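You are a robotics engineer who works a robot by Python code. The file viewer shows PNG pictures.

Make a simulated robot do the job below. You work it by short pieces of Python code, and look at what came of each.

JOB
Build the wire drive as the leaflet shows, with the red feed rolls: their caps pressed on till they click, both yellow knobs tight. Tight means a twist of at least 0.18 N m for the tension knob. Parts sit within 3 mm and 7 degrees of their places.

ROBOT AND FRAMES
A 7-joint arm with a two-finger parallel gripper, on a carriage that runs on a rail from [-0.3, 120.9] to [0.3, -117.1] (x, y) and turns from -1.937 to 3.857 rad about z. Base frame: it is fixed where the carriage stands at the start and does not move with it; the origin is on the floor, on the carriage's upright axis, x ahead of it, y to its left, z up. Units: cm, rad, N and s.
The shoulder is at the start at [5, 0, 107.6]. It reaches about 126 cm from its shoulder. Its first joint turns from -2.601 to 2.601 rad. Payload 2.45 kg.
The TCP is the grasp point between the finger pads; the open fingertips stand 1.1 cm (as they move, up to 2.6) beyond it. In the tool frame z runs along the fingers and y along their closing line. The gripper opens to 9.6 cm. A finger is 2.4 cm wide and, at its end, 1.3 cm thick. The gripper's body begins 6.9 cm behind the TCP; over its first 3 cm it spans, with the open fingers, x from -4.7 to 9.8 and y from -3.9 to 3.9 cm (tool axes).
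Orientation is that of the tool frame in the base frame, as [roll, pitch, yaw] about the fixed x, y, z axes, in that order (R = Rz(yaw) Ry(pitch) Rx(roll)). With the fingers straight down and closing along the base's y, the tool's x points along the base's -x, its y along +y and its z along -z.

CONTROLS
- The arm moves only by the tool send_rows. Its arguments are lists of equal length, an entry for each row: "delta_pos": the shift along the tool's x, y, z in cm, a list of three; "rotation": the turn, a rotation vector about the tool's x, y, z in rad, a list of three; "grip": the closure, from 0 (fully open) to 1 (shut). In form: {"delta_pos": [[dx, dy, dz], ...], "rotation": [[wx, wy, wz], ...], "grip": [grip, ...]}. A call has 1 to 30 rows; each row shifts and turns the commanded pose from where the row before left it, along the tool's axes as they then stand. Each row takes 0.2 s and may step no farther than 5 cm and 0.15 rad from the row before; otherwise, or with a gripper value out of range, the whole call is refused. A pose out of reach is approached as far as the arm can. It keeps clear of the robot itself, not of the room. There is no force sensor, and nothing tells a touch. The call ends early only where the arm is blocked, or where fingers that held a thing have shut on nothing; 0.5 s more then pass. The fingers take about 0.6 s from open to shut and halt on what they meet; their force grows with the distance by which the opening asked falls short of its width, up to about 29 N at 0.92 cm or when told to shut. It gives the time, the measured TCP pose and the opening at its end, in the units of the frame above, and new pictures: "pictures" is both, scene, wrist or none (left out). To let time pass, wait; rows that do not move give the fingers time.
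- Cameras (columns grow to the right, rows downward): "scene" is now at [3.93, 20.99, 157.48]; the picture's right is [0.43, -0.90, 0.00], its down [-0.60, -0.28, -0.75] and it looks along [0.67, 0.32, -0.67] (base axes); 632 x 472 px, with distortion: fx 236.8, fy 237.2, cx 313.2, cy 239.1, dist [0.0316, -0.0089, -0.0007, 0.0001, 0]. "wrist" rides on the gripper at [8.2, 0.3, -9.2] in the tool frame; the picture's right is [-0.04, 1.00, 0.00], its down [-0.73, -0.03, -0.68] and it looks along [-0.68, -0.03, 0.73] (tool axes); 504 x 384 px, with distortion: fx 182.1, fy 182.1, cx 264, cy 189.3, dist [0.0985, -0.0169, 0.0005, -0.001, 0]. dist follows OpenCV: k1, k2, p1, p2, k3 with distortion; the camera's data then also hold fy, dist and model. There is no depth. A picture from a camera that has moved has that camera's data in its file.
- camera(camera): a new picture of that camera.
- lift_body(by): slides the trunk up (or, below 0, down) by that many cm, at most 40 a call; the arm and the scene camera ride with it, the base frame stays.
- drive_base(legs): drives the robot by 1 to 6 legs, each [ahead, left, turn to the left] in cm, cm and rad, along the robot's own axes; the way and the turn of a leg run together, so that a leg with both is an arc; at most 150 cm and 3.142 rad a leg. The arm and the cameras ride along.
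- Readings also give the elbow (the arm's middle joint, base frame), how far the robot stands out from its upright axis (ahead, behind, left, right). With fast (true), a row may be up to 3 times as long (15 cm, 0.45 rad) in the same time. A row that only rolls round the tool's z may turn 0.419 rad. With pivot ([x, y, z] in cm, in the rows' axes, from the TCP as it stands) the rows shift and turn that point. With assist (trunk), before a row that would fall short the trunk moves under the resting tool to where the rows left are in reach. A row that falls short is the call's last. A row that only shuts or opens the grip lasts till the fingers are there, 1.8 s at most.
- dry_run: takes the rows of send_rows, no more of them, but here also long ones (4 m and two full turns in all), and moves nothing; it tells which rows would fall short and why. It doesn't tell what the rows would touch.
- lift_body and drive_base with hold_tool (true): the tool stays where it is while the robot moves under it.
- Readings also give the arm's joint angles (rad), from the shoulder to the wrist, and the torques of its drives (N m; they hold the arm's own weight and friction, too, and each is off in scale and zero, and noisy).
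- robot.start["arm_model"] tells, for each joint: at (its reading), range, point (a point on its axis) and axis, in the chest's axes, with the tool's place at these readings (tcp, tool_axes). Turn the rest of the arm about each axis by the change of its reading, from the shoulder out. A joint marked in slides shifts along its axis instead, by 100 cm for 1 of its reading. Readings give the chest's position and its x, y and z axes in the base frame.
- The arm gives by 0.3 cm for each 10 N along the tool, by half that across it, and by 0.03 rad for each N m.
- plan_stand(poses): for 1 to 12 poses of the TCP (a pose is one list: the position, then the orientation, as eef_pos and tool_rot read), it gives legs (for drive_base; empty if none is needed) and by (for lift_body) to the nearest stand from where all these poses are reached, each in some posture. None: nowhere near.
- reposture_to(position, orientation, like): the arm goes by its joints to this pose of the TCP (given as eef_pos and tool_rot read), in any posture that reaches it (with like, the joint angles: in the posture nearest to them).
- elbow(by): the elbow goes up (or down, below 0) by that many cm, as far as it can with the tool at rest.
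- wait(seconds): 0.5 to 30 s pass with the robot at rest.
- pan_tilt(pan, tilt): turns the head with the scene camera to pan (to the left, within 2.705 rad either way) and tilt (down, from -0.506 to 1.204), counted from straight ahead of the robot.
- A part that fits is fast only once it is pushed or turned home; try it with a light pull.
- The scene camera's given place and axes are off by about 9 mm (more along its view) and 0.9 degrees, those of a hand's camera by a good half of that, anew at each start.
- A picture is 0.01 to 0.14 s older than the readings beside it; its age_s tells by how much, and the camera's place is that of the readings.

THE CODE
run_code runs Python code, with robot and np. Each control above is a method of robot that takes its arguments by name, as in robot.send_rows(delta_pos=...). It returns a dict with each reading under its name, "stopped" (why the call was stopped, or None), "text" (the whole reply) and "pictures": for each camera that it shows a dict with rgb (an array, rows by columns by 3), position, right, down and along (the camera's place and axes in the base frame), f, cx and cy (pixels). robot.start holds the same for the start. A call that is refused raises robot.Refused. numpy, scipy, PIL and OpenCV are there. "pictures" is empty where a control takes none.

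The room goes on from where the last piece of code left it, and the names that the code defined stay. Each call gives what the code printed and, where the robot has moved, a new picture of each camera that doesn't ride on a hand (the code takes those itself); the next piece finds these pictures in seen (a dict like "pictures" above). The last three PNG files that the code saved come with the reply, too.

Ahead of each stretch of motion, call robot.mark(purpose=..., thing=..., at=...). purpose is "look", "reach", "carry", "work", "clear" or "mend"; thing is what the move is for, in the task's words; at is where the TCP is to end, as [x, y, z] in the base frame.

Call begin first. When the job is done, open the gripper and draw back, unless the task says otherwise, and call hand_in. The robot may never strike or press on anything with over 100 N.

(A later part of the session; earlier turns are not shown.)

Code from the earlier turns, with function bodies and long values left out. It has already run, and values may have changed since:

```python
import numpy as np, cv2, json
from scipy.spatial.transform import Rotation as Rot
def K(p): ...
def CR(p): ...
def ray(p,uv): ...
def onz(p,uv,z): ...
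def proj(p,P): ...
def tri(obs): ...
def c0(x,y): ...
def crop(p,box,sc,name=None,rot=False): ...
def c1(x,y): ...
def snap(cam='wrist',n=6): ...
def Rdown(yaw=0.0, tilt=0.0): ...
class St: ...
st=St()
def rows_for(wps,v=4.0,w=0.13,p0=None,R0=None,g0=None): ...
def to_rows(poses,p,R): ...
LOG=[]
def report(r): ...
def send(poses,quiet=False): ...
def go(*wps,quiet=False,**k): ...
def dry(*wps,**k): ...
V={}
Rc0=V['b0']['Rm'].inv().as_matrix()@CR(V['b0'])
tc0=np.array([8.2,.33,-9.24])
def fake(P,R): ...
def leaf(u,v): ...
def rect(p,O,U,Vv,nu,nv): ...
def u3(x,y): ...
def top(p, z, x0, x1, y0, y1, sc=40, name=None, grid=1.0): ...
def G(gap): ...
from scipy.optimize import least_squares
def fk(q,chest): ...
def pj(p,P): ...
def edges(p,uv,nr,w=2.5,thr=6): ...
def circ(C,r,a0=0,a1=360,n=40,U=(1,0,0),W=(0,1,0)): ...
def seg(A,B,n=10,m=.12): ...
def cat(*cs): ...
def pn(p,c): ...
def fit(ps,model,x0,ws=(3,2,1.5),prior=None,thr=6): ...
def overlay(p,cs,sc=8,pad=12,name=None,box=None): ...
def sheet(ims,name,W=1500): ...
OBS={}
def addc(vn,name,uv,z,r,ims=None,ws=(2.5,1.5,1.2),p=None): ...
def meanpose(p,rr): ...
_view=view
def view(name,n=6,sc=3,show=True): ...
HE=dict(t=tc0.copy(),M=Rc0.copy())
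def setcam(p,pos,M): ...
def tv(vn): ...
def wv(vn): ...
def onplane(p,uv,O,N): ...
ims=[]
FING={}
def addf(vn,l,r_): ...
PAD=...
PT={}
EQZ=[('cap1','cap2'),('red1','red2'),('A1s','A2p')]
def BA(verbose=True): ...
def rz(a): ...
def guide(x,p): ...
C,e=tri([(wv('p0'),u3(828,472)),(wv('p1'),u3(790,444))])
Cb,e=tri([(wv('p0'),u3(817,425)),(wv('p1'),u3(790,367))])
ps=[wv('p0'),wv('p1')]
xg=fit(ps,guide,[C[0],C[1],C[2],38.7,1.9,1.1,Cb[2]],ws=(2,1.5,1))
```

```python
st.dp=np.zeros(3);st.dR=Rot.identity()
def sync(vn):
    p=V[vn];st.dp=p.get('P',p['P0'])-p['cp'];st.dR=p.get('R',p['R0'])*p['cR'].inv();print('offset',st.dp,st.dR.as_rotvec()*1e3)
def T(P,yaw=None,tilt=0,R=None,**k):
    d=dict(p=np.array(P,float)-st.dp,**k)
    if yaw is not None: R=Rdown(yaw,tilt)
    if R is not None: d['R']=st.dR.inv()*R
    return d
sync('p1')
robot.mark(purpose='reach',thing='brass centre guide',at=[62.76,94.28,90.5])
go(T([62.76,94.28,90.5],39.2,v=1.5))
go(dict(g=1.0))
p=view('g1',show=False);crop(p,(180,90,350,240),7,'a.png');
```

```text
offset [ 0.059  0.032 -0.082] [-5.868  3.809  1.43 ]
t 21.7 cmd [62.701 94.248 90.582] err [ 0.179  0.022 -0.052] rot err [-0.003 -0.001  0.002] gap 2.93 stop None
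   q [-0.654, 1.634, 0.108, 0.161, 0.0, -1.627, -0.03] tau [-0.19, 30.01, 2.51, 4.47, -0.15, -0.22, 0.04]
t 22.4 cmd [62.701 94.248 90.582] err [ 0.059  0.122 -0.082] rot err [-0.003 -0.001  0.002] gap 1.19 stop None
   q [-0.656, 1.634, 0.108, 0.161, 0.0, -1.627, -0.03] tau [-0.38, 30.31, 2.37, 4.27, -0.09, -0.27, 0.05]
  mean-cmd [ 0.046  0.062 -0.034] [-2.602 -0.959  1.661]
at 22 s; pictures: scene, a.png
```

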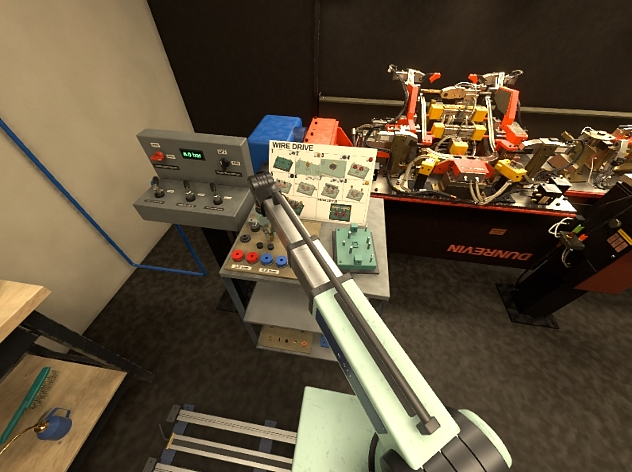

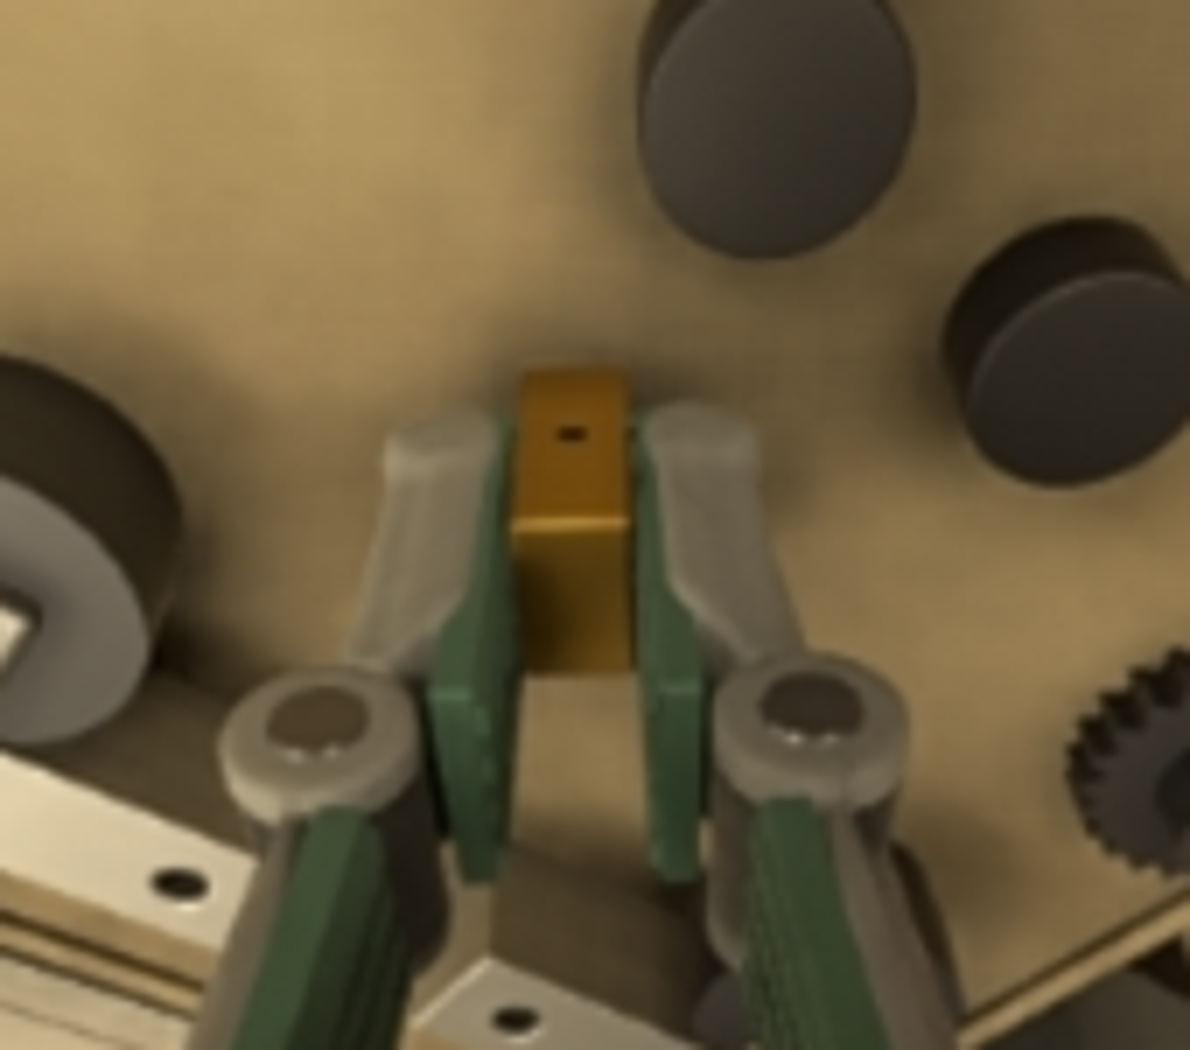

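```python
RAD=dict(knob2=.3,A1s=.43,A2p=.33,scrF=.5,cap1=1.2,cap2=1.2,red1=2.0,red2=2.0)
def auto(vn,names,name='o.png',ws=(3,1.5,1.2),show=True):
    ims=[];p=wv(vn)
    for n in names:
        C=PT[n];uv=pj(p,C)[0]
        if not(4<uv[0]<500 and 4<uv[1]<380): print(n,'out');continue
        m=lambda x,p:circ([x[0],x[1],C[2]],x[2]);x=fit(p,m,[C[0],C[1],RAD[n]],ws,prior=[1,1,.01])
        OBS[vn,n]=pj(p,[x[0],x[1],C[2]])[0];print(' ',vn,n,'d',x[:2]-C[:2],'r %.3f res %.2f'%(x[2],fit.res));ims.append(overlay(p,[m(x,p)],sc=6 if RAD[n]<1 else 3,pad=6))
    if show and ims: sheet(ims,name)
    return ims
def arc(target,zc,v=4.5,w=.14,vend=1.6,up=1.2,rspan=(.12,.88),gspan=(.15,.8),via=(),rad=3.0):
    # straight up, over at height zc, straight down; rounded corners, eased speed
    A=st.p.copy();B=target['p'];R1=target.get('R',st.R);g1=target.get('g',st.g)
    pts=[A,np.r_[A[:2],max(zc,A[2])]]+[np.array(q,float) for q in via]+[np.r_[B[:2],max(zc,B[2])],B]
    q=[pts[0]]
    for a in pts[1:]:
        if np.linalg.norm(a-q[-1])>1e-6:q.append(a)
    path=[q[0]]
    for i in range(1,len(q)-1):
        a,b,c=q[i-1:i+2];la,lc=np.linalg.norm(b-a),np.linalg.norm(c-b)
        ra=min(rad,la*(.6 if i==1 else .45));rc=min(rad,lc*(.6 if i==len(q)-2 else .45));s0=b+(a-b)*ra/la;s1=b+(c-b)*rc/lc
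        path+=[(1-t)**2*s0+2*t*(1-t)*b+t*t*s1 for t in np.linspace(0,1,12)]
    path=np.array(path+[q[-1]]);S=np.r_[0,np.cumsum(np.linalg.norm(np.diff(path,axis=0),axis=1))];L=S[-1]
    rv=target['rv'] if 'rv' in target else (st.R.inv()*R1).as_rotvec();ang=np.linalg.norm(rv)
    vm=min(v,w*L*(rspan[1]-rspan[0])/max(ang,1e-6))
    ss=np.linspace(0,L,400);vel=np.minimum(vm,np.minimum(up+ss*.6,vend+(L-ss)*.5));tt=np.r_[0,np.cumsum(np.diff(ss)/vel[1:])];n=int(np.ceil(tt[-1]));out=[]
    for sx in np.interp(np.linspace(0,tt[-1],n+1)[1:],tt,ss):
        u=sx/L;fr=np.clip((u-rspan[0])/(rspan[1]-rspan[0]),0,1);fg=np.clip((u-gspan[0])/(gspan[1]-gspan[0]),0,1)
        out.append((np.array([np.interp(sx,S,path[:,k]) for k in range(3)]),st.R*Rot.from_rotvec(rv*fr),st.g+(g1-st.g)*fg))
    return out
ims=auto('g1',['cap1','cap2','A1s','A2p'])
addf('g1',(225,192.3),(295.6,190.5))
BA(False);sync('g1')
robot.mark(purpose='carry',thing='brass centre guide',at=[62.65,62.0,95.6])
send(arc(T([62.65,62.0,95.6],7.3),99.5))
p=view('b1')
```

```text
g1 cap1 d [0.026 0.031] r 1.171 res 0.18
  g1 cap2 d [0.043 0.017] r 1.177 res 0.07
  g1 A1s d [0.028 0.04 ] r 0.441 res 0.06
  g1 A2p d [0.034 0.022] r 0.324 res 0.08
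g1 -1 [-1.782 -2.121  0.362] 0.13160273858481875 1.19
g1 1 [ 1.807 -2.101  0.351] 0.09926463978291125 1.19
HE [ 7.74   0.467 -8.882] +- [0.054 0.031 0.123] rot mrad [2.451 6.379 0.575] +- [1.956 3.995 2.128] finger [ 1.189  1.276  1.162  1.075  1.137 -3.116]
offset [ 0.03   0.045 -0.03 ] [-2.635 -0.725  1.83 ]
t 24.8 cmd [62.62  61.955 95.63 ] err [0.1   4.925 3.89 ] rot err [ 0.001 -0.005  0.054] gap 0.05 stop stopped in row 10: the held thing left the tool; the commanded pose is now the measured one
   q [-0.286, 1.792, 0.054, 0.101, 0.003, -1.785, 0.106] tau [-0.1, 25.21, 7.42, 10.68, -0.25, -0.3, 0.01]
time_s: 24.8
eef_pos: [62.72, 66.88, 99.52]
tool_rot: [3.139, 0.005, -2.962]
finger_gap: 0.05
joint angles: [-0.286, 1.792, 0.054, 0.101, 0.003, -1.785, 0.106]
joint torques: [-0.1, 25.21, 7.42, 10.68, -0.25, -0.3, 0.01]
elbow: [53.29, 63.86, 118.96]
joints allow a turn about the tool's z of: [2.793, -2.967]
trunk travel left (down, up): [-58.1, 12.9]
robot x, y, heading: [-0.29, 50.02, -0.001]
stands out: [67.6, 26.7, 92.0, 188.1]
chest position: [-0.05, 49.8, 107.57]
chest axes: [[1.0, -0.0007, 0.0], [0.0007, 1.0, -0.0001], [0.0, 0.0001, 1.0]]
head pan, tilt: [0.15, 0.848]
stopped in row 10: the held thing left the tool; the commanded pose is now the measured one
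Traceback (most recent call last):
  File "code16", line 36, in <module>
    send(arc(T([62.65,62.0,95.6],7.3),99.5))
    ~~~~^^^^^^^^^^^^^^^^^^^^^^^^^^^^^^^^^^^^
  File "code5", line 37, in send
    report(r); print(r['text']); st.p=np.array(r['eef_pos'],float); st.R=Rot.from_euler('xyz',r['tool_rot']); raise RuntimeError('stopped')
                                                                                                              ^^^^^^^^^^^^^^^^^^^^^^^^^^^^^
RuntimeError: stopped
at 25 s; pictures: scene, o.png
```

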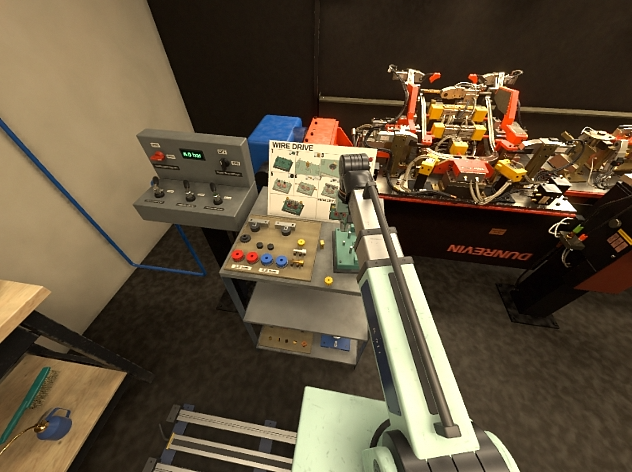

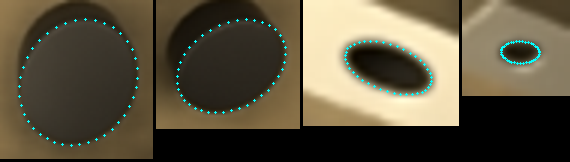

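```python
print(st.g, LOG[-1][2])
p=view('d0')
S2=snap('scene',6);crop(S2,(215,205,395,300),8,'a.png');
```

```text
1.0 1.0
  mean-cmd [-0.02  -0.013 -0.025] [ 0.267 -0.028 -0.631]
at 25 s; pictures: d0.png, a.png
```

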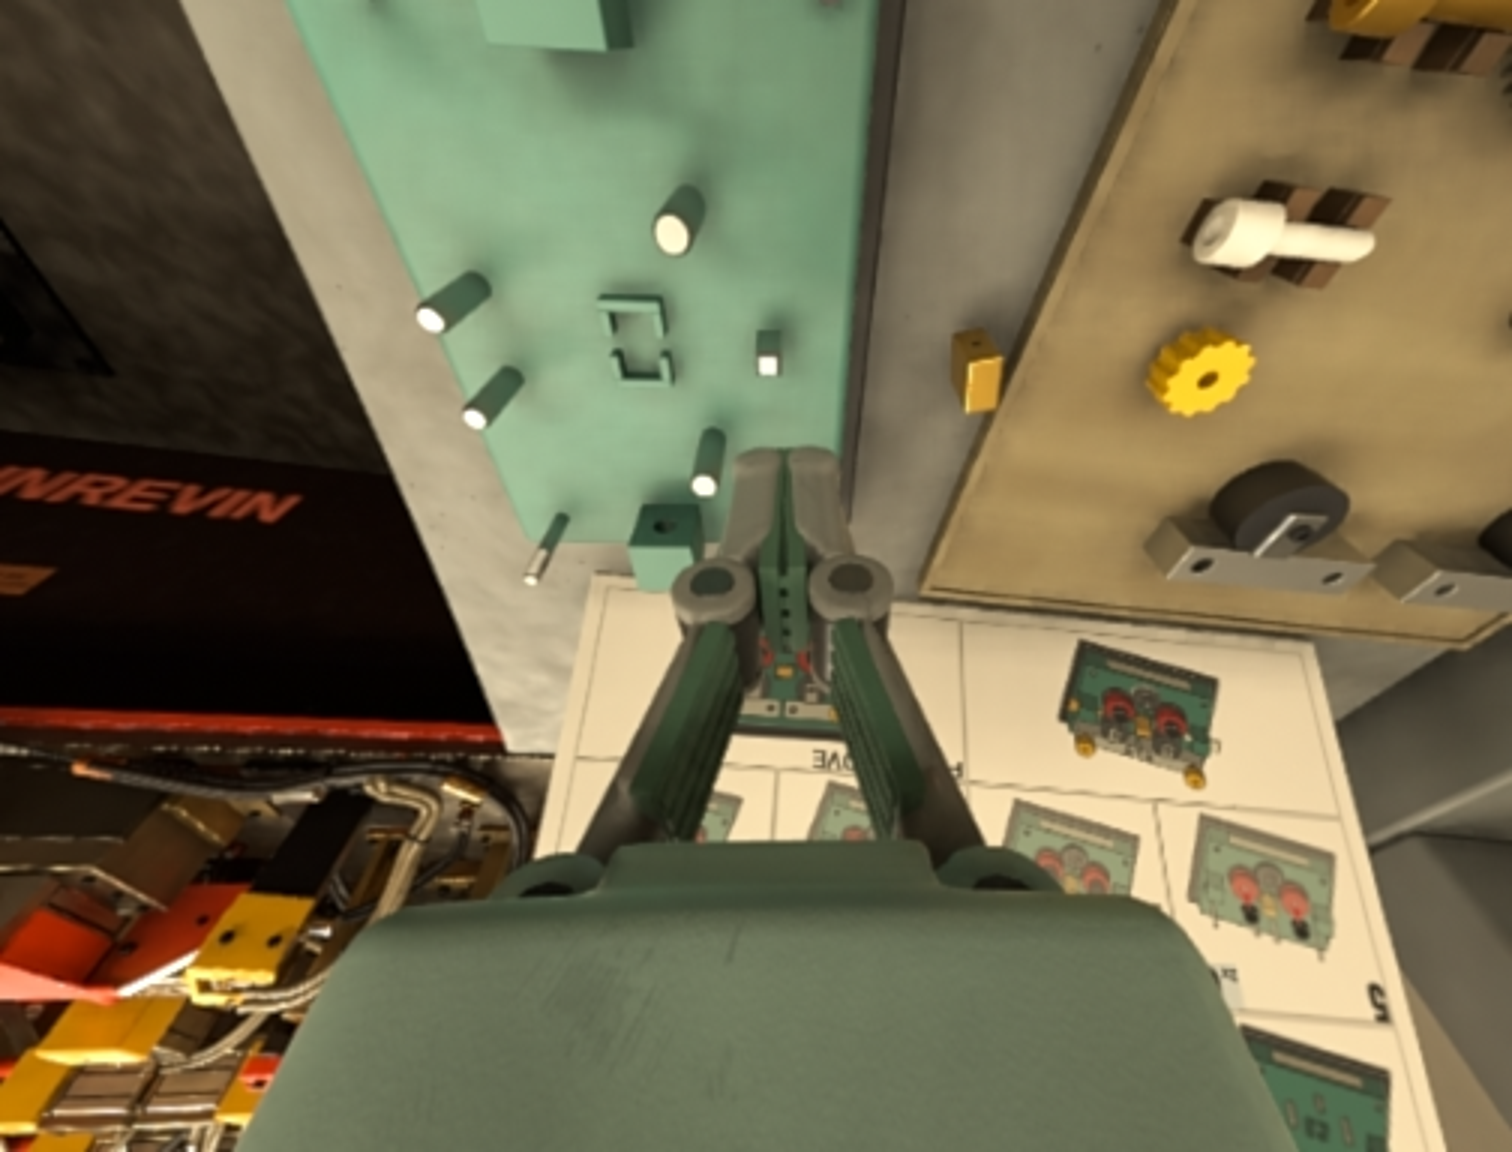

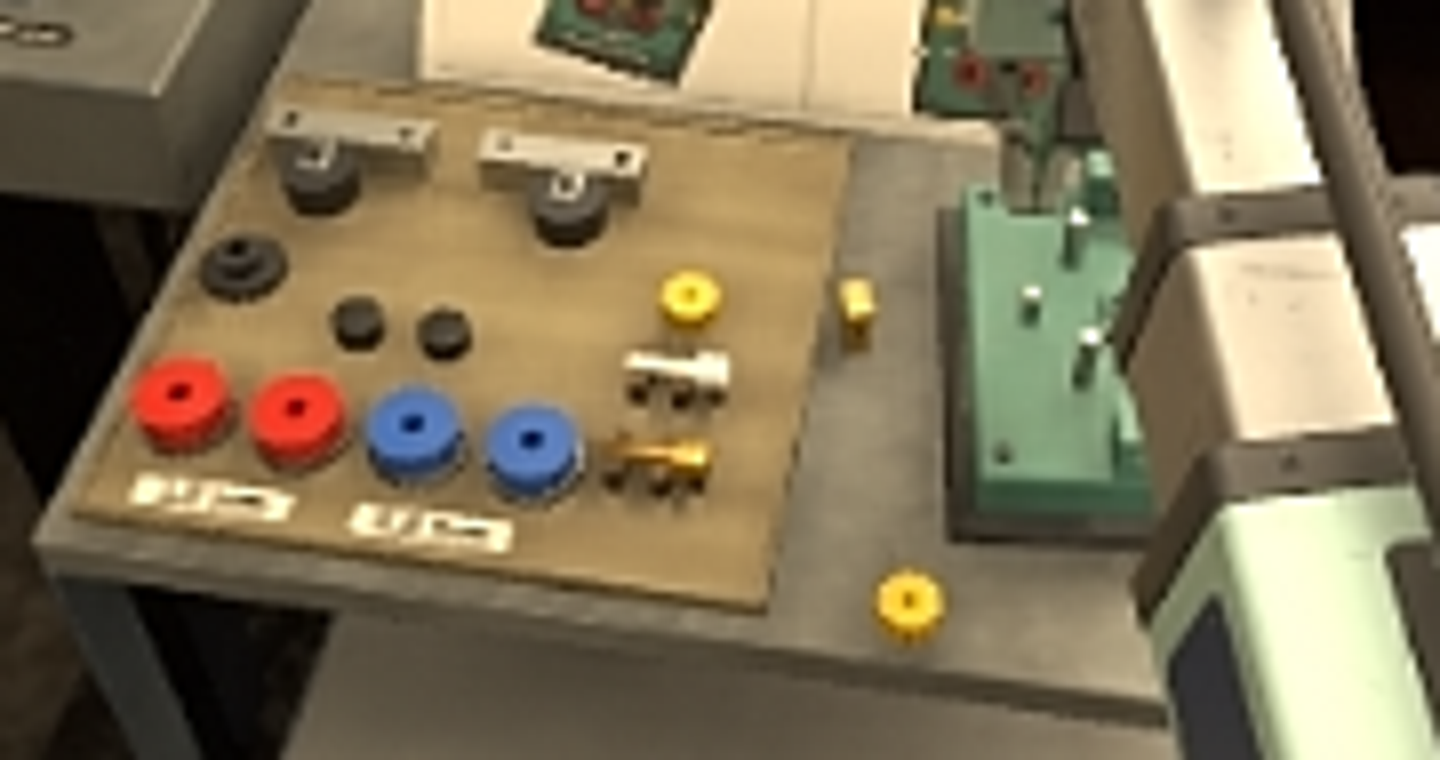

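```python
ims=[]
for n,a,b,z,r_ in [('axN',(870,325),(672,233),92.7,.42),('axF',(882,509),(703,486),92.7,.42),('pvN',(688,421),(431,319),92.6,.33),('pvF',(709,486),(475,418),92.6,.33),('stF',(743,604),(531,579),93.5,.23),('stN',(616,229),None,93.5,.23),('sq',(933,404),(768,365),91.5,.34)]:
    RAD[n]=r_
    addc('b0',n,u3(*a),z,r_,ims,ws=(1.5,1.2,1),p=wv('b0'))
    if b: addc('d0',n,u3(*b),z,r_,ims,ws=(1.5,1.2,1),p=wv('d0'))
addc('p0','A1p',u3(790,581),88.9,.33,ims,p=wv('p0'));addc('d0','A1p',u3(1333,577),88.9,.33,ims,p=wv('d0'));RAD['A1p']=.33
ims+=auto('d0',['knob2','A1s','A2p'],show=False)
addf('d0',u3(712,580),u3(849,577))
EQZ[:]=[('cap1','cap2'),('red1','red2'),('A1s','A2p','A1p'),('axN','axF'),('pvN','pvF'),('stN','stF'),('scrF','scrN')]
BA()
def box(x,p):
    cx,cy,zt,a,l,w_,zb=x;R=rz(a);c=lambda i,j,z:np.array([cx,cy,0])+R@[i*l/2,j*w_/2,z]
    sd=p.get('side',0)
    cs=[seg(c(-1,-1,zt),c(-1,1,zt),6,.2),seg(c(1,-1,zt),c(1,1,zt),6,.2),seg(c(-1,-1,zt),c(1,-1,zt)),seg(c(-1,1,zt),c(1,1,zt)),seg(c(-1,-1,zb),c(-1,1,zb),6,.2)]
    if sd: cs+=[seg(c(-1,sd,zb),c(1,sd,zb)),seg(c(1,sd,zb),c(1,sd,zt)),seg(c(-1,-sd,zb),c(-1,-sd,zt))]
    else: cs+=[seg(c(-1,1,zb),c(-1,1,zt)),seg(c(-1,-1,zb),c(-1,-1,zt))]
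    return cat(*cs)
p=wv('d0');p['side']=-1;C=onz(p,u3(984,384),89)
x=fit(p,box,[C[0],C[1],89,20,1.95,1.17,86.1],ws=(2,1.5,1),prior=[1,1,1,50,.03,.03,1]);print(x,fit.res)
sheet(ims+[overlay(p,[box(x,p)],12)],'a.png')
```

```text
b0 axN [58.745 63.561  0.385] res 0.06 n 40
d0 axN [58.74  63.49   0.387] res 0.06 n 40
b0 axF [65.934 64.493  0.399] res 0.09 n 40
d0 axF [65.92  64.408  0.4  ] res 0.10 n 40
b0 pvN [61.777 57.237  0.288] res 0.09 n 40
d0 pvN [61.799 57.161  0.299] res 0.12 n 40
b0 pvF [64.58  57.599  0.29 ] res 0.08 n 40
d0 pvF [64.592 57.522  0.3  ] res 0.10 n 40
b0 stF [70.49  58.395  0.175] res 0.10 n 40
d0 stF [70.49  58.339  0.203] res 0.09 n 40
b0 stN [55.803 56.497  0.196] res 0.03 n 40
b0 sq [62.029 66.229  0.292] res 0.18 n 40
d0 sq [62.032 66.145  0.298] res 0.21 n 40
p0 A1p [69.961 93.329  0.32 ] res 0.08 n 40
d0 A1p [69.913 93.137  0.318] res 0.15 n 40
  d0 knob2 d [-0.013 -0.15 ] r 0.304 res 0.05
  d0 A1s d [-0.033 -0.176] r 0.407 res 0.13
  d0 A2p d [-0.045 -0.198] r 0.319 res 0.12
d0 -1 [-1.16  -2.24   0.372] 0.12804678493483945 0.05
d0 1 [ 1.174 -2.239  0.37 ] 0.10727868774537697 0.05
HE [ 7.745  0.471 -8.874] +- [0.053 0.024 0.123] rot mrad [2.789 5.651 1.114] +- [1.585 3.595 1.76 ] finger [ 1.261  1.221  1.162  1.076  1.138 -3.113]
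b0 [ 0.002 -0.016 -0.005] [-0.678 -0.098 -0.311] n 9 rms 0.05 []
d0 [-0.002  0.035  0.017] [1.32  0.037 0.008] n 10 rms 0.04 []
g1 [-0.01  -0.024 -0.008] [-0.072  0.412  0.051] n 4 rms 0.06 []
p0 [0.002 0.097 0.023] [ 0.748 -0.347  1.086] n 9 rms 0.07 []
p1 [ 0.008 -0.078 -0.027] [-0.528 -0.12  -0.49 ] n 6 rms 0.05 []
   knob2 [61.958 82.17  88.42 ]
   A1s [70.06  87.313 88.834]
   A2p [70.032 98.575 88.84 ]
   scrF [69.701 68.756 89.595]
   cap1 [58.682 93.418 87.766]
   cap2 [58.648 97.61  87.762]
   red1 [52.14  98.181 88.747]
   red2 [ 52.114 103.583  88.751]
   axN [58.749 63.527 92.7  ]
   axF [65.936 64.446 92.701]
   pvN [61.802 57.193 92.584]
   pvF [64.602 57.552 92.585]
   stF [70.558 58.34  93.446]
   sq [62.045 66.186 91.492]
   A1p [70.021 93.33  88.839]
[63.003 74.25  88.528 17.945  1.948  1.156 85.658] 0.14239608759375402
at 25 s; pictures: a.png
```

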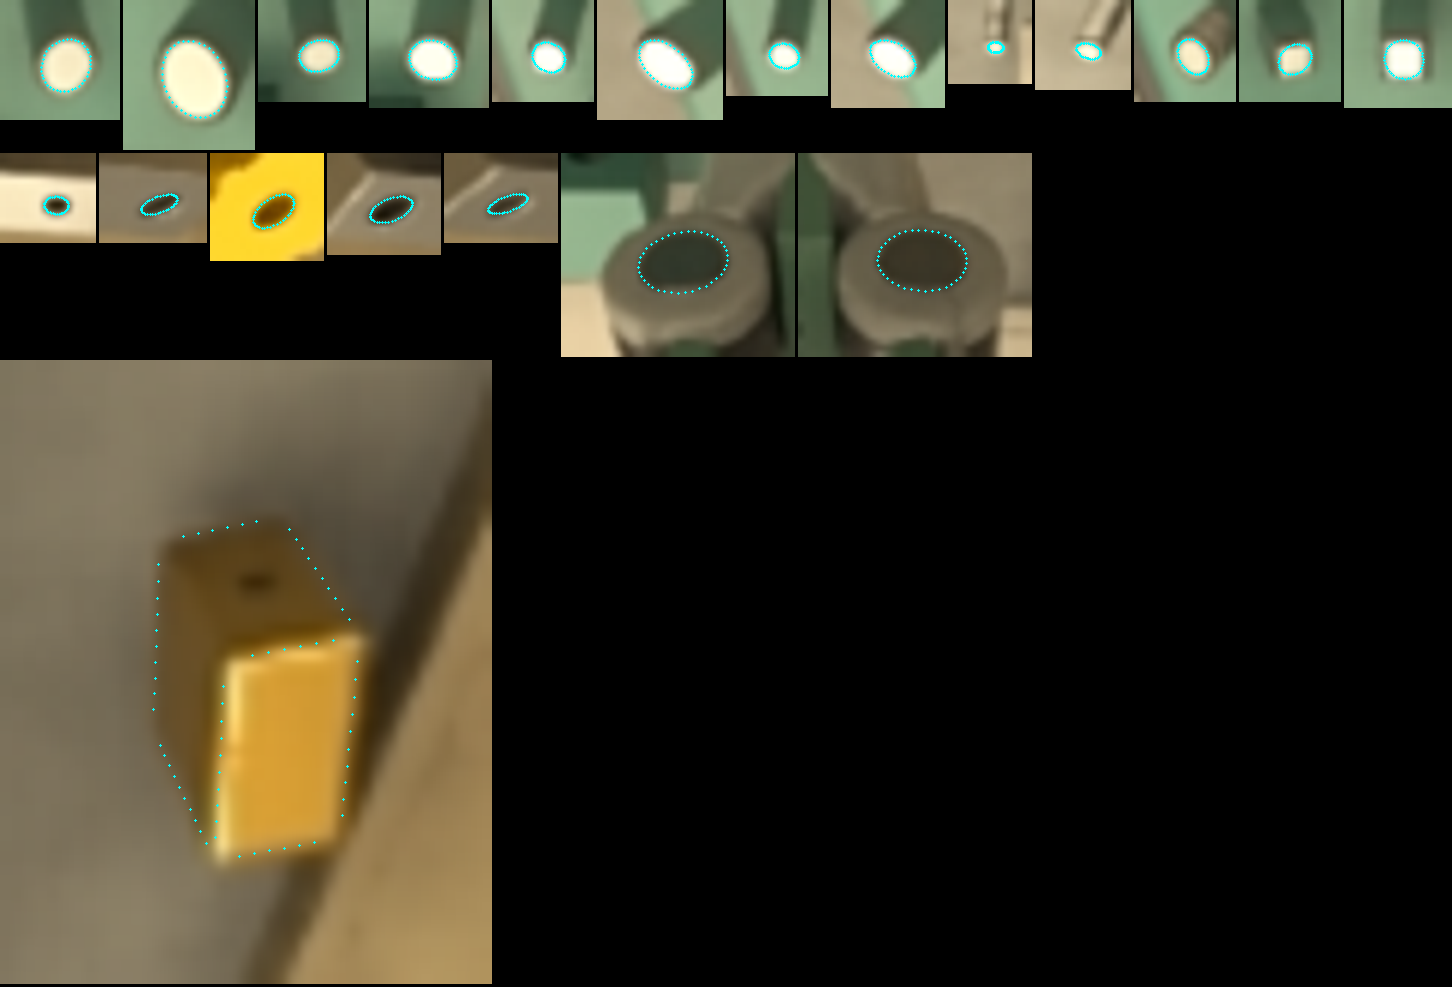

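```python
sync('d0')
robot.mark(purpose='mend',thing='brass centre guide',at=[62.9,74.2,89.6])
send(arc(T([62.9,74.2,93.0],18,g=G(3.0)),99.5,v=3,rad=6))
p=view('d1',show=False)
ims=auto('d1',['knob2','A1s','A1p','axF','sq','scrF'],show=False);BA(False)
p=wv('d0');p['side']=-1;q=wv('d1')
xg=fit([p,q],box,[62.9,74.2,88.7,18,1.95,1.17,85.8],ws=(2.5,2,1.5,1),prior=[1,1,1,50,.1,.1,1]);print(xg,fit.res)
sheet(ims+[overlay(q,[box(xg,q)],8,pad=40)],'a.png')
```

```text
offset [-0.022  0.022 -0.008] [ 1.587  0.01  -0.623]
t 26.3 cmd [62.922 74.178 93.008] err [-0.072  0.022  0.002] rot err [-0.002 -0.003  0.002] gap 3.0 stop None
   q [-0.4, 1.682, 0.063, 0.108, -0.003, -1.681, 0.084] tau [-0.69, 25.5, 3.45, 5.72, -0.1, -0.14, 0.04]
  mean-cmd [-0.071  0.081 -0.031] [-2.197 -1.737  1.061]
  d1 knob2 d [-0.081  0.013] r 0.308 res 0.04
  d1 A1s d [-0.118 -0.027] r 0.401 res 0.09
  d1 A1p d [-0.069 -0.003] r 0.318 res 0.15
  d1 axF d [-0.097  0.117] r 0.391 res 0.13
  d1 sq d [-0.073  0.109] r 0.291 res 0.29
  d1 scrF d [-0.107  0.043] r 0.486 res 0.20
HE [ 7.743  0.471 -8.873] +- [0.051 0.023 0.122] rot mrad [2.678 5.734 1.239] +- [1.529 3.318 1.7  ] finger [ 1.26   1.221  1.162  1.076  1.138 -3.113]
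[63.047 74.313 88.418 16.717  1.966  1.142 85.507] 0.1367634174123922
at 26 s; pictures: scene, a.png
```

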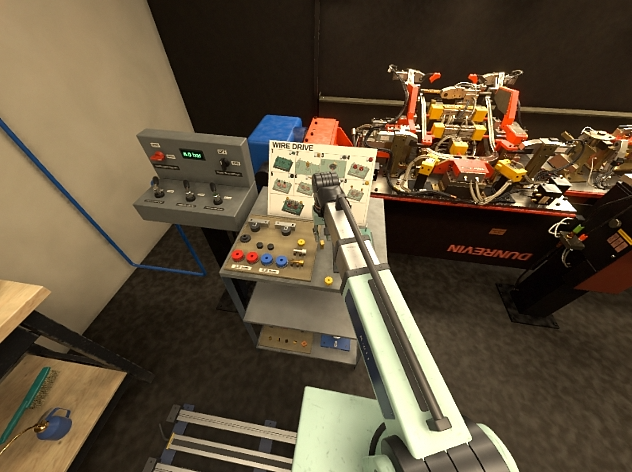

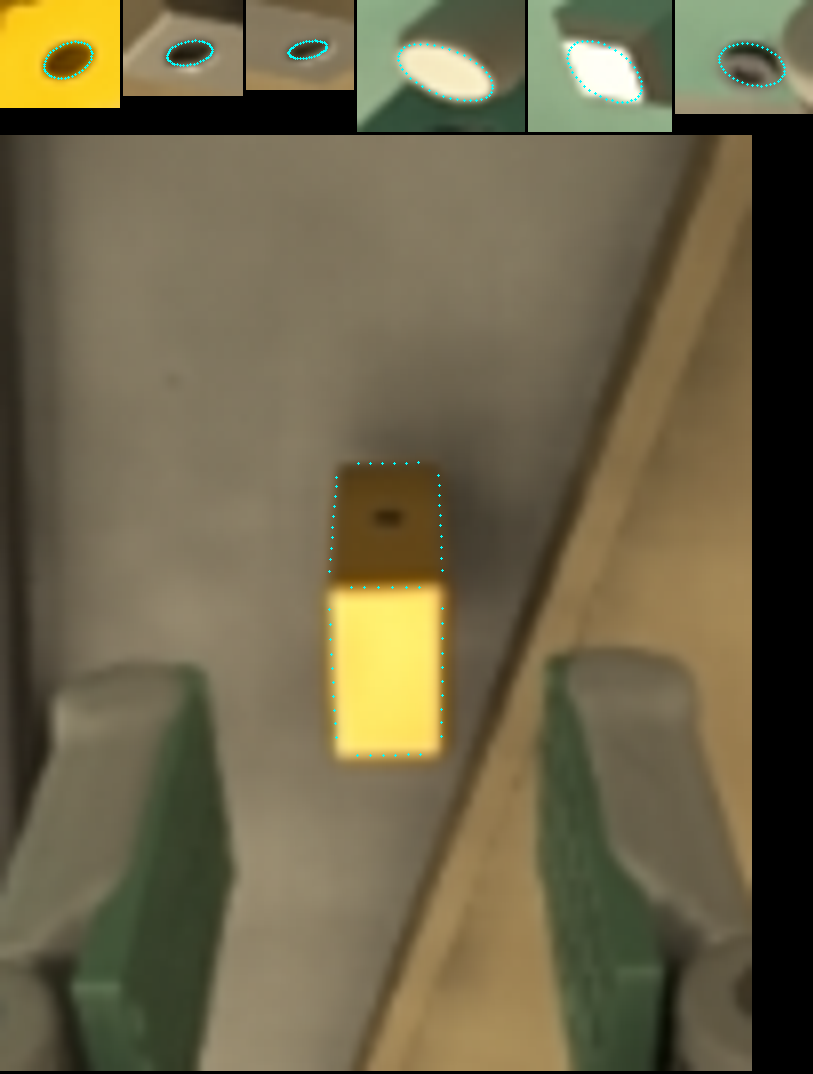

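```python
sync('d1')
robot.mark(purpose='mend',thing='brass centre guide',at=[63.05,74.31,89.3])
go(T([63.05,74.31,89.3],17,v=1.3,g=G(2.4)))
go(dict(g=1.0))
p=view('g2',show=False);crop(p,(180,90,350,240),5,'a.png');
if 1.0<st.r['finger_gap']<1.4:
    robot.mark(purpose='carry',thing='brass centre guide',at=[62.6,62.0,94.9])
    send(arc(T([62.6,62.0,94.9],7.3),98,v=2.5,vend=1.0,rad=2.5))
    p=view('b1')
```

```text
offset [-0.034  0.057 -0.006] [-2.05  -2.394  0.804]
t 27.5 cmd [63.084 74.253 89.306] err [-0.204  0.177  0.444] rot err [ 0.012 -0.005 -0.003] gap 2.38 stop None
   q [-0.396, 1.63, 0.063, 0.106, 0.012, -1.621, 0.103] tau [0.7, 17.63, 1.12, 2.69, -0.92, -0.31, 0.14]
t 28.3 cmd [63.084 74.253 89.306] err [-0.364  0.297  0.494] rot err [ 0.012  0.003 -0.001] gap 1.2 stop None
   q [-0.396, 1.63, 0.063, 0.108, 0.014, -1.628, 0.103] tau [1.39, 16.75, 2.3, 4.44, -1.75, -0.16, 0.02]
  mean-cmd [-0.2    0.22   0.459] [10.356  2.354 -2.302]
t 30.8 cmd [62.634 61.943 94.906] err [-0.044 -0.083  0.074] rot err [ 0.003 -0.002  0.002] gap 1.2 stop None
   q [-0.204, 1.723, 0.047, 0.089, 0.005, -1.723, 0.077] tau [-0.27, 24.01, 4.97, 7.81, -0.21, -0.12, 0.04]
  mean-cmd [ 0.005 -0.084  0.137] [ 2.531 -0.583  1.054]
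at 31 s; pictures: scene, a.png, b1.png
```

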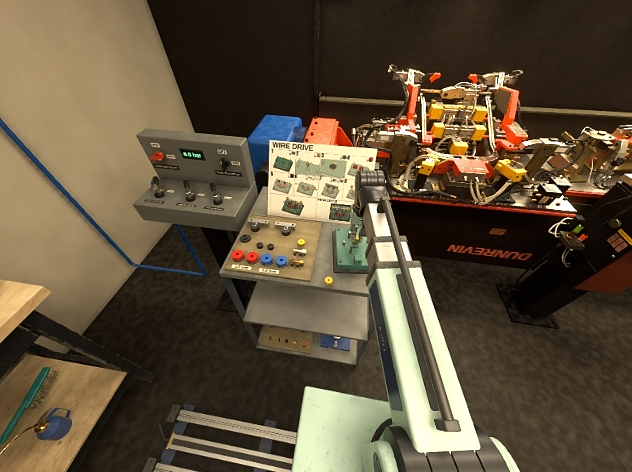

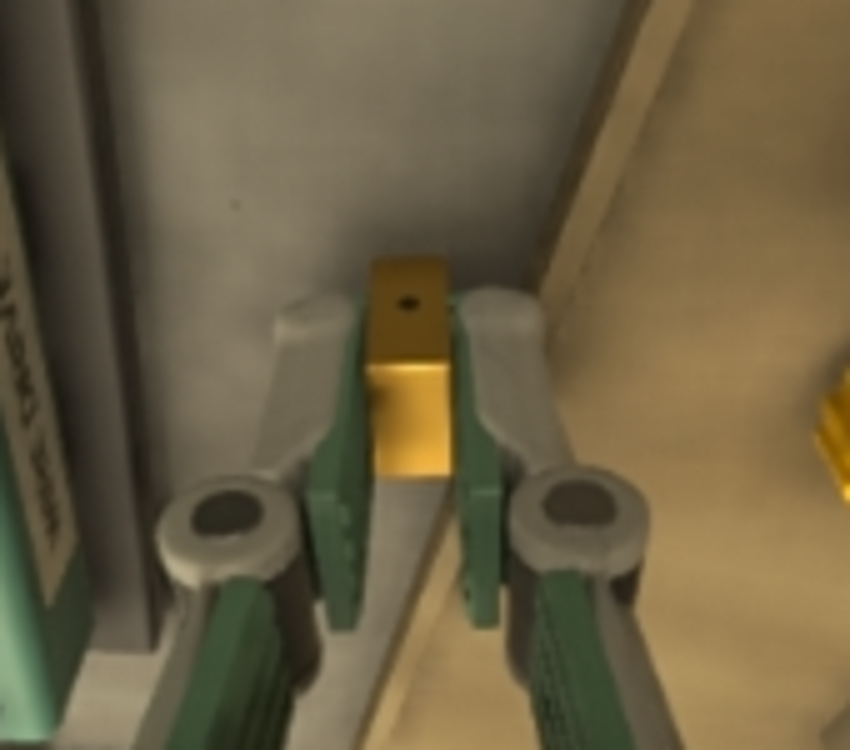

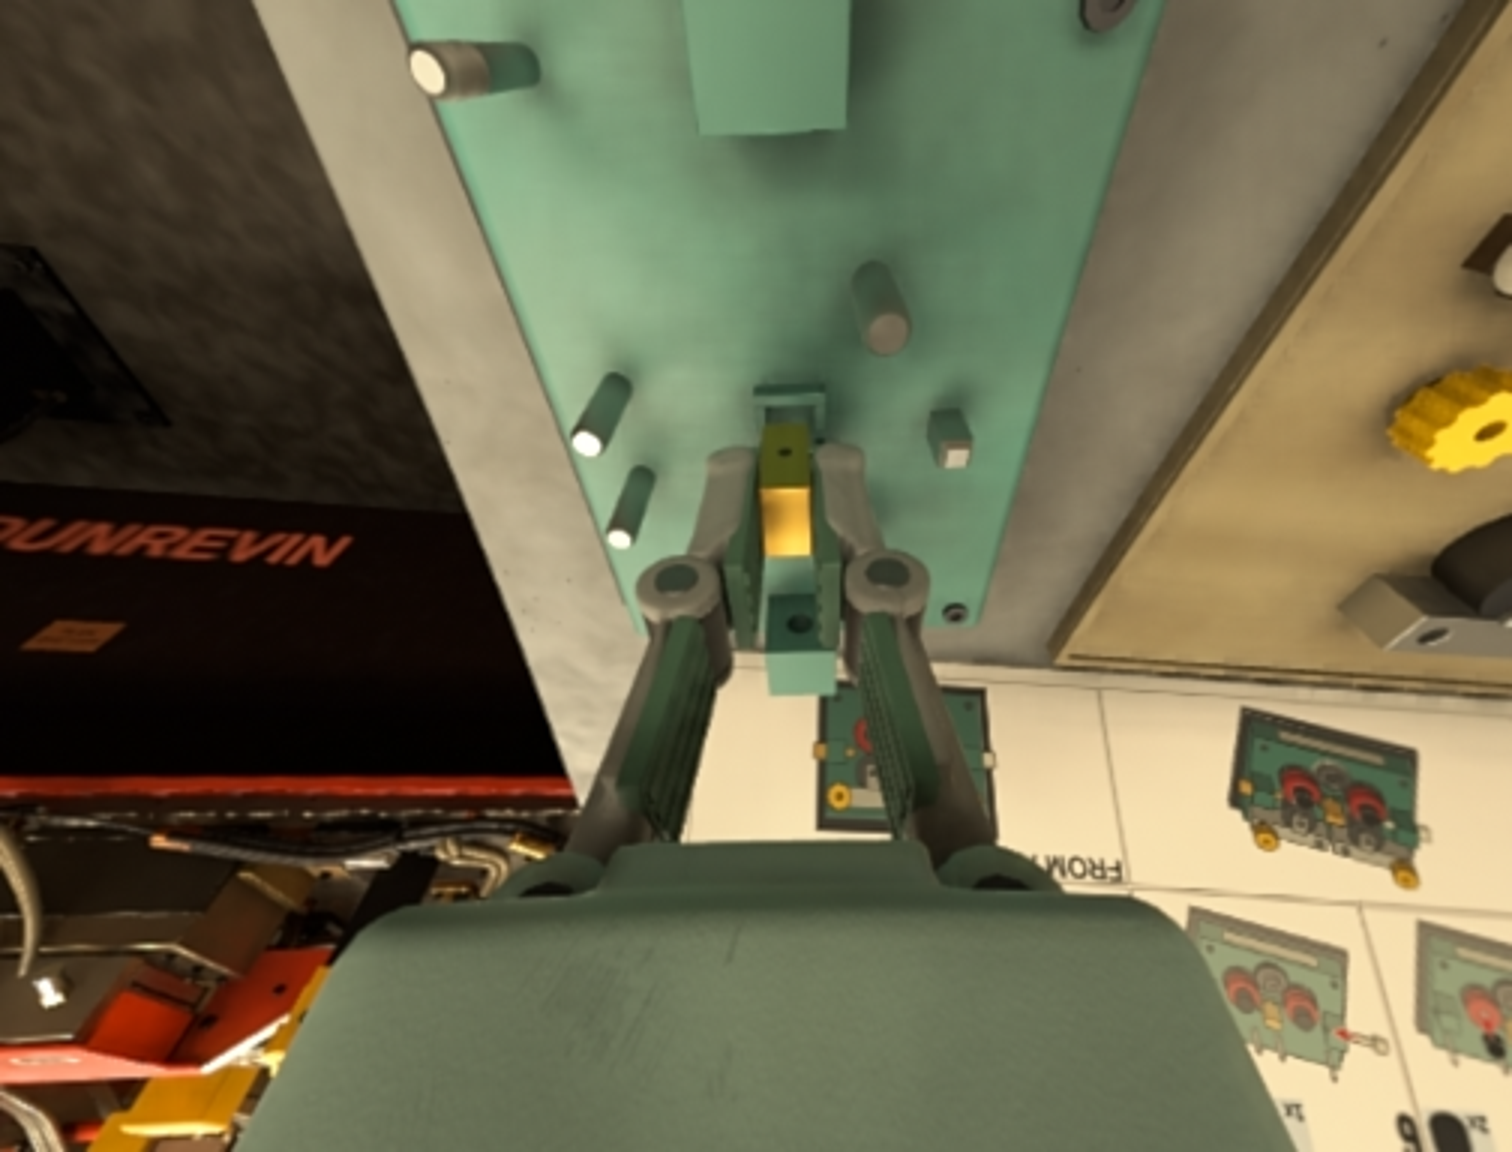

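```python
ims=auto('b1',['knob2','A1s','pvN','pvF','sq','scrF'],show=False)
addc('b1','stN',u3(428,70),93.45,.2,ims,p=wv('b1'));BA()
YAW=np.degrees(np.arctan2(*(PT['stF']-PT['stN'])[[1,0]]));O=(PT['axN']+PT['axF'])/2;O[2]=0;print(YAW,O)
def loc(P): return (np.array(P)-O)@rz(YAW)
def glo(q): return O+rz(YAW)@np.array(q,float)
for n in ['axN','axF','pvN','pvF','stN','stF','sq','scrF']: print(n,loc(PT[n]))
def sock(x,p):
    cx,cy,z0,z1,l,w_,t=x;c=lambda i,j,z:glo([cx+i,cy+j,z])
    L,W=l/2,w_/2
    cs=[seg(c(-L-t,-W-t,z0),c(-L-t,W+t,z0)),seg(c(-L-t,-W-t,z1),c(-L-t,W+t,z1)),seg(c(-L-t,-W-t,z0),c(-L-t,-W-t,z1),3,.35),seg(c(-L-t,W+t,z0),c(-L-t,W+t,z1),3,.35)]
    if p['name']!='b1': cs+=[seg(c(L,-W*.5,z0),c(L,W*.5,z0)),seg(c(L,-W,z1),c(L,W,z1)),seg(c(L,W,z1),c(L-.4,W,z1),3,.3),seg(c(L,-W,z1),c(L-.4,-W,z1),3,.3)]
    else: cs+=[seg(c(-L,-W,z1),c(-L,W,z1)),seg(c(-L,W,z1),c(-L+.5,W,z1),3,.3),seg(c(-L,-W,z1),c(-L+.5,-W,z1),3,.3)]
    return cat(*cs)
ps=[wv(v) for v in('b0','d0','b1')]
xs=fit(ps,sock,[0,-2.0,89.5,90.05,2.1,1.3,.3],ws=(1.5,1,1));print(xs,fit.res)
# held part, in an upright hand frame (x away from camera, z up, origin TCP)
F0=np.diag([-1.,1,-1])
def hv(vn): q=setcam(V[vn],F0@HE['t'],F0@HE['M']);q['name']=vn;return q
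for vn in('g1','g2','b1'):
    q=hv(vn);xh=fit(q,box,[0.05,0,-1.1,0,1.96,1.15,-4.0],ws=(2,1.5,1),prior=[1,1,1,1,.02,.02,1]);print(vn,xh,fit.res)
sheet([overlay(p,[sock(xs,p)],12,6) for p in ps]+[overlay(q,[box(xh,q)],10)],'a.png')
```

```text
b1 knob2 d [0.008 0.092] r 0.316 res 0.04
  b1 A1s d [0.021 0.104] r 0.418 res 0.20
  b1 pvN d [ 0.024 -0.012] r 0.307 res 0.11
  b1 pvF d [ 0.027 -0.009] r 0.302 res 0.12
  b1 sq d [0.026 0.038] r 0.282 res 0.23
  b1 scrF d [0.051 0.078] r 0.503 res 0.16
b1 stN [55.819 56.453  0.201] res 0.05 n 40
HE [ 7.743  0.475 -8.877] +- [0.05  0.022 0.121] rot mrad [2.975 5.982 1.483] +- [1.463 3.126 1.608] finger [ 1.26   1.221  1.162  1.076  1.138 -3.114]
b0 [-0.01  -0.008  0.012] [-0.699  0.333  0.057] n 10 rms 0.07 []
b1 [ 0.003 -0.007 -0.038] [-0.063 -0.026 -0.462] n 7 rms 0.05 []
d0 [-0.005  0.062  0.019] [1.167 0.318 0.316] n 10 rms 0.05 []
d1 [ 0.036 -0.02   0.033] [ 0.128 -0.709 -0.066] n 6 rms 0.08 []
g1 [-0.019 -0.025 -0.012] [ 0.08   0.474 -0.08 ] n 4 rms 0.07 []
p0 [-0.003  0.1    0.019] [ 0.715 -0.341  0.924] n 9 rms 0.06 []
p1 [-0.    -0.077 -0.034] [-0.401  0.039 -0.655] n 6 rms 0.05 []
   knob2 [61.935 82.176 88.433]
   A1s [70.032 87.31  88.84 ]
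   A2p [70.007 98.559 88.848]
   scrF [69.66  68.771 89.613]
   cap1 [58.67  93.416 87.769]
   cap2 [58.638 97.607 87.764]
   red1 [52.133 98.182 88.747]
   red2 [ 52.11  103.583  88.75 ]
   axN [58.755 63.541 92.644]
   axF [65.971 64.465 92.646]
   pvN [61.831 57.17  92.506]
   pvF [64.642 57.531 92.506]
   stF [70.628 58.328 93.372]
   stN [55.82  56.428 93.371]
   sq [62.07  66.214 91.423]
   A1p [70.003 93.324 88.851]
7.311026039989402 [62.363 64.003  0.   ]
axN [-3.637  0.001 92.644]
axF [ 3.637 -0.001 92.646]
pvN [-1.398 -6.71  92.506]
pvF [ 1.437 -6.709 92.506]
stN [-7.454 -6.681 93.371]
stF [ 7.475 -6.681 93.372]
sq [-0.01   2.23  91.423]
scrF [ 7.845  3.801 89.613]
[ 0.006 -2.069 89.541 90.177  2.14   1.325  0.292] 0.06271175369437787
g1 [-0.09   0.001 -0.851 -1.473  1.956  1.186 -3.652] 0.12882114809773948
g2 [ 0.078 -0.022 -1.215 -0.497  1.964  1.105 -4.155] 0.09075025757235568
b1 [ 0.091 -0.024 -1.229 -0.307  1.964  1.109 -4.163] 0.12973328194706912
at 31 s; pictures: a.png
```

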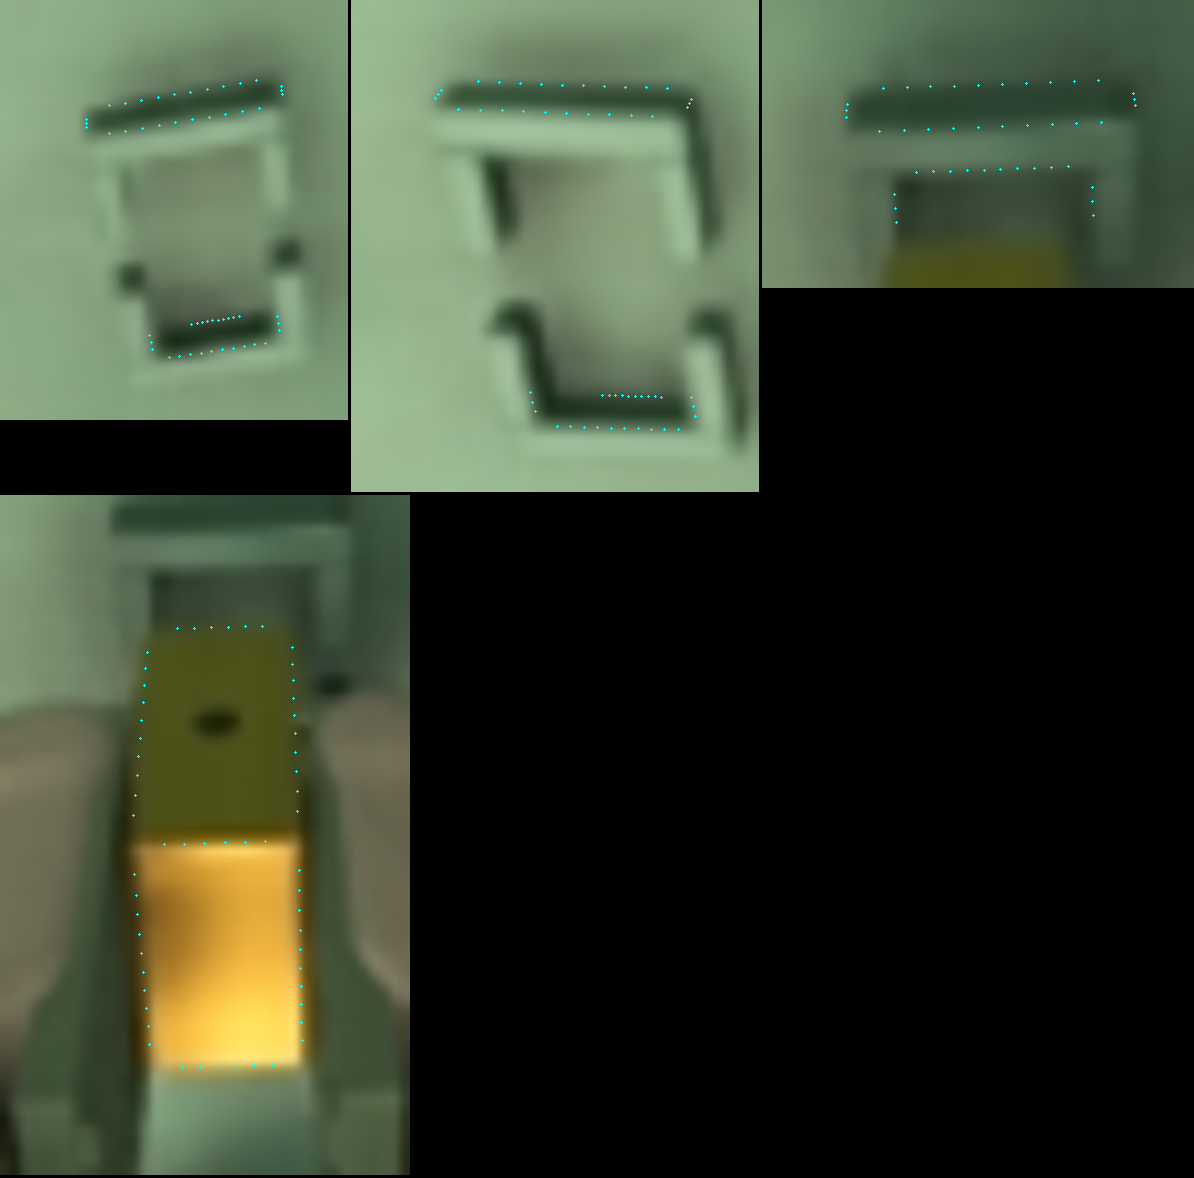

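```python
sync('b1')
tg=glo([-0.11,-2.069,0]);print(tg,V['b1']['P'])
robot.mark(purpose='carry',thing='brass centre guide',at=[tg[0],tg[1],93.7])
go(T(tg+[0,0,94.65],YAW,n=2),T(tg+[0,0,94.05],YAW,n=2))
p=view('b2',show=False)
ims=auto('b2',['knob2','pvN','pvF','stN','scrF'],show=False);BA(False);print(loc(V['b2']['P']))
sheet(ims+[np.array(crop(p,(210,100,320,200),9))],'a.png')
```

```text
offset [ 0.008 -0.091  0.099] [ 2.468 -0.61   0.593]
[62.518 61.937  0.   ] [62.643 61.852 95.005]
t 31.9 cmd [62.509 62.028 93.951] err [-0.109  0.142  0.459] rot err [-0.002 -0.001  0.001] gap 1.2 stop None
   q [-0.209, 1.712, 0.047, 0.089, -0.003, -1.714, 0.08] tau [-0.24, 14.03, 3.82, 5.88, 0.0, -0.03, 0.02]
  mean-cmd [0.009 0.041 0.512] [-1.783  1.246  0.362]
knob2 out
  b2 pvN d [0.106 0.094] r 0.304 res 0.09
  b2 pvF d [0.113 0.099] r 0.307 res 0.09
  b2 stN d [0.077 0.088] r 0.205 res 0.05
  b2 scrF d [0.12 0.15] r 0.498 res 0.18
HE [ 7.745  0.475 -8.874] +- [0.05  0.022 0.121] rot mrad [3.145 5.785 1.311] +- [1.423 3.085 1.576] finger [ 1.261  1.221  1.163  1.077  1.138 -3.112]
[-0.159 -2.018 94.429]
at 32 s; pictures: scene, a.png
```

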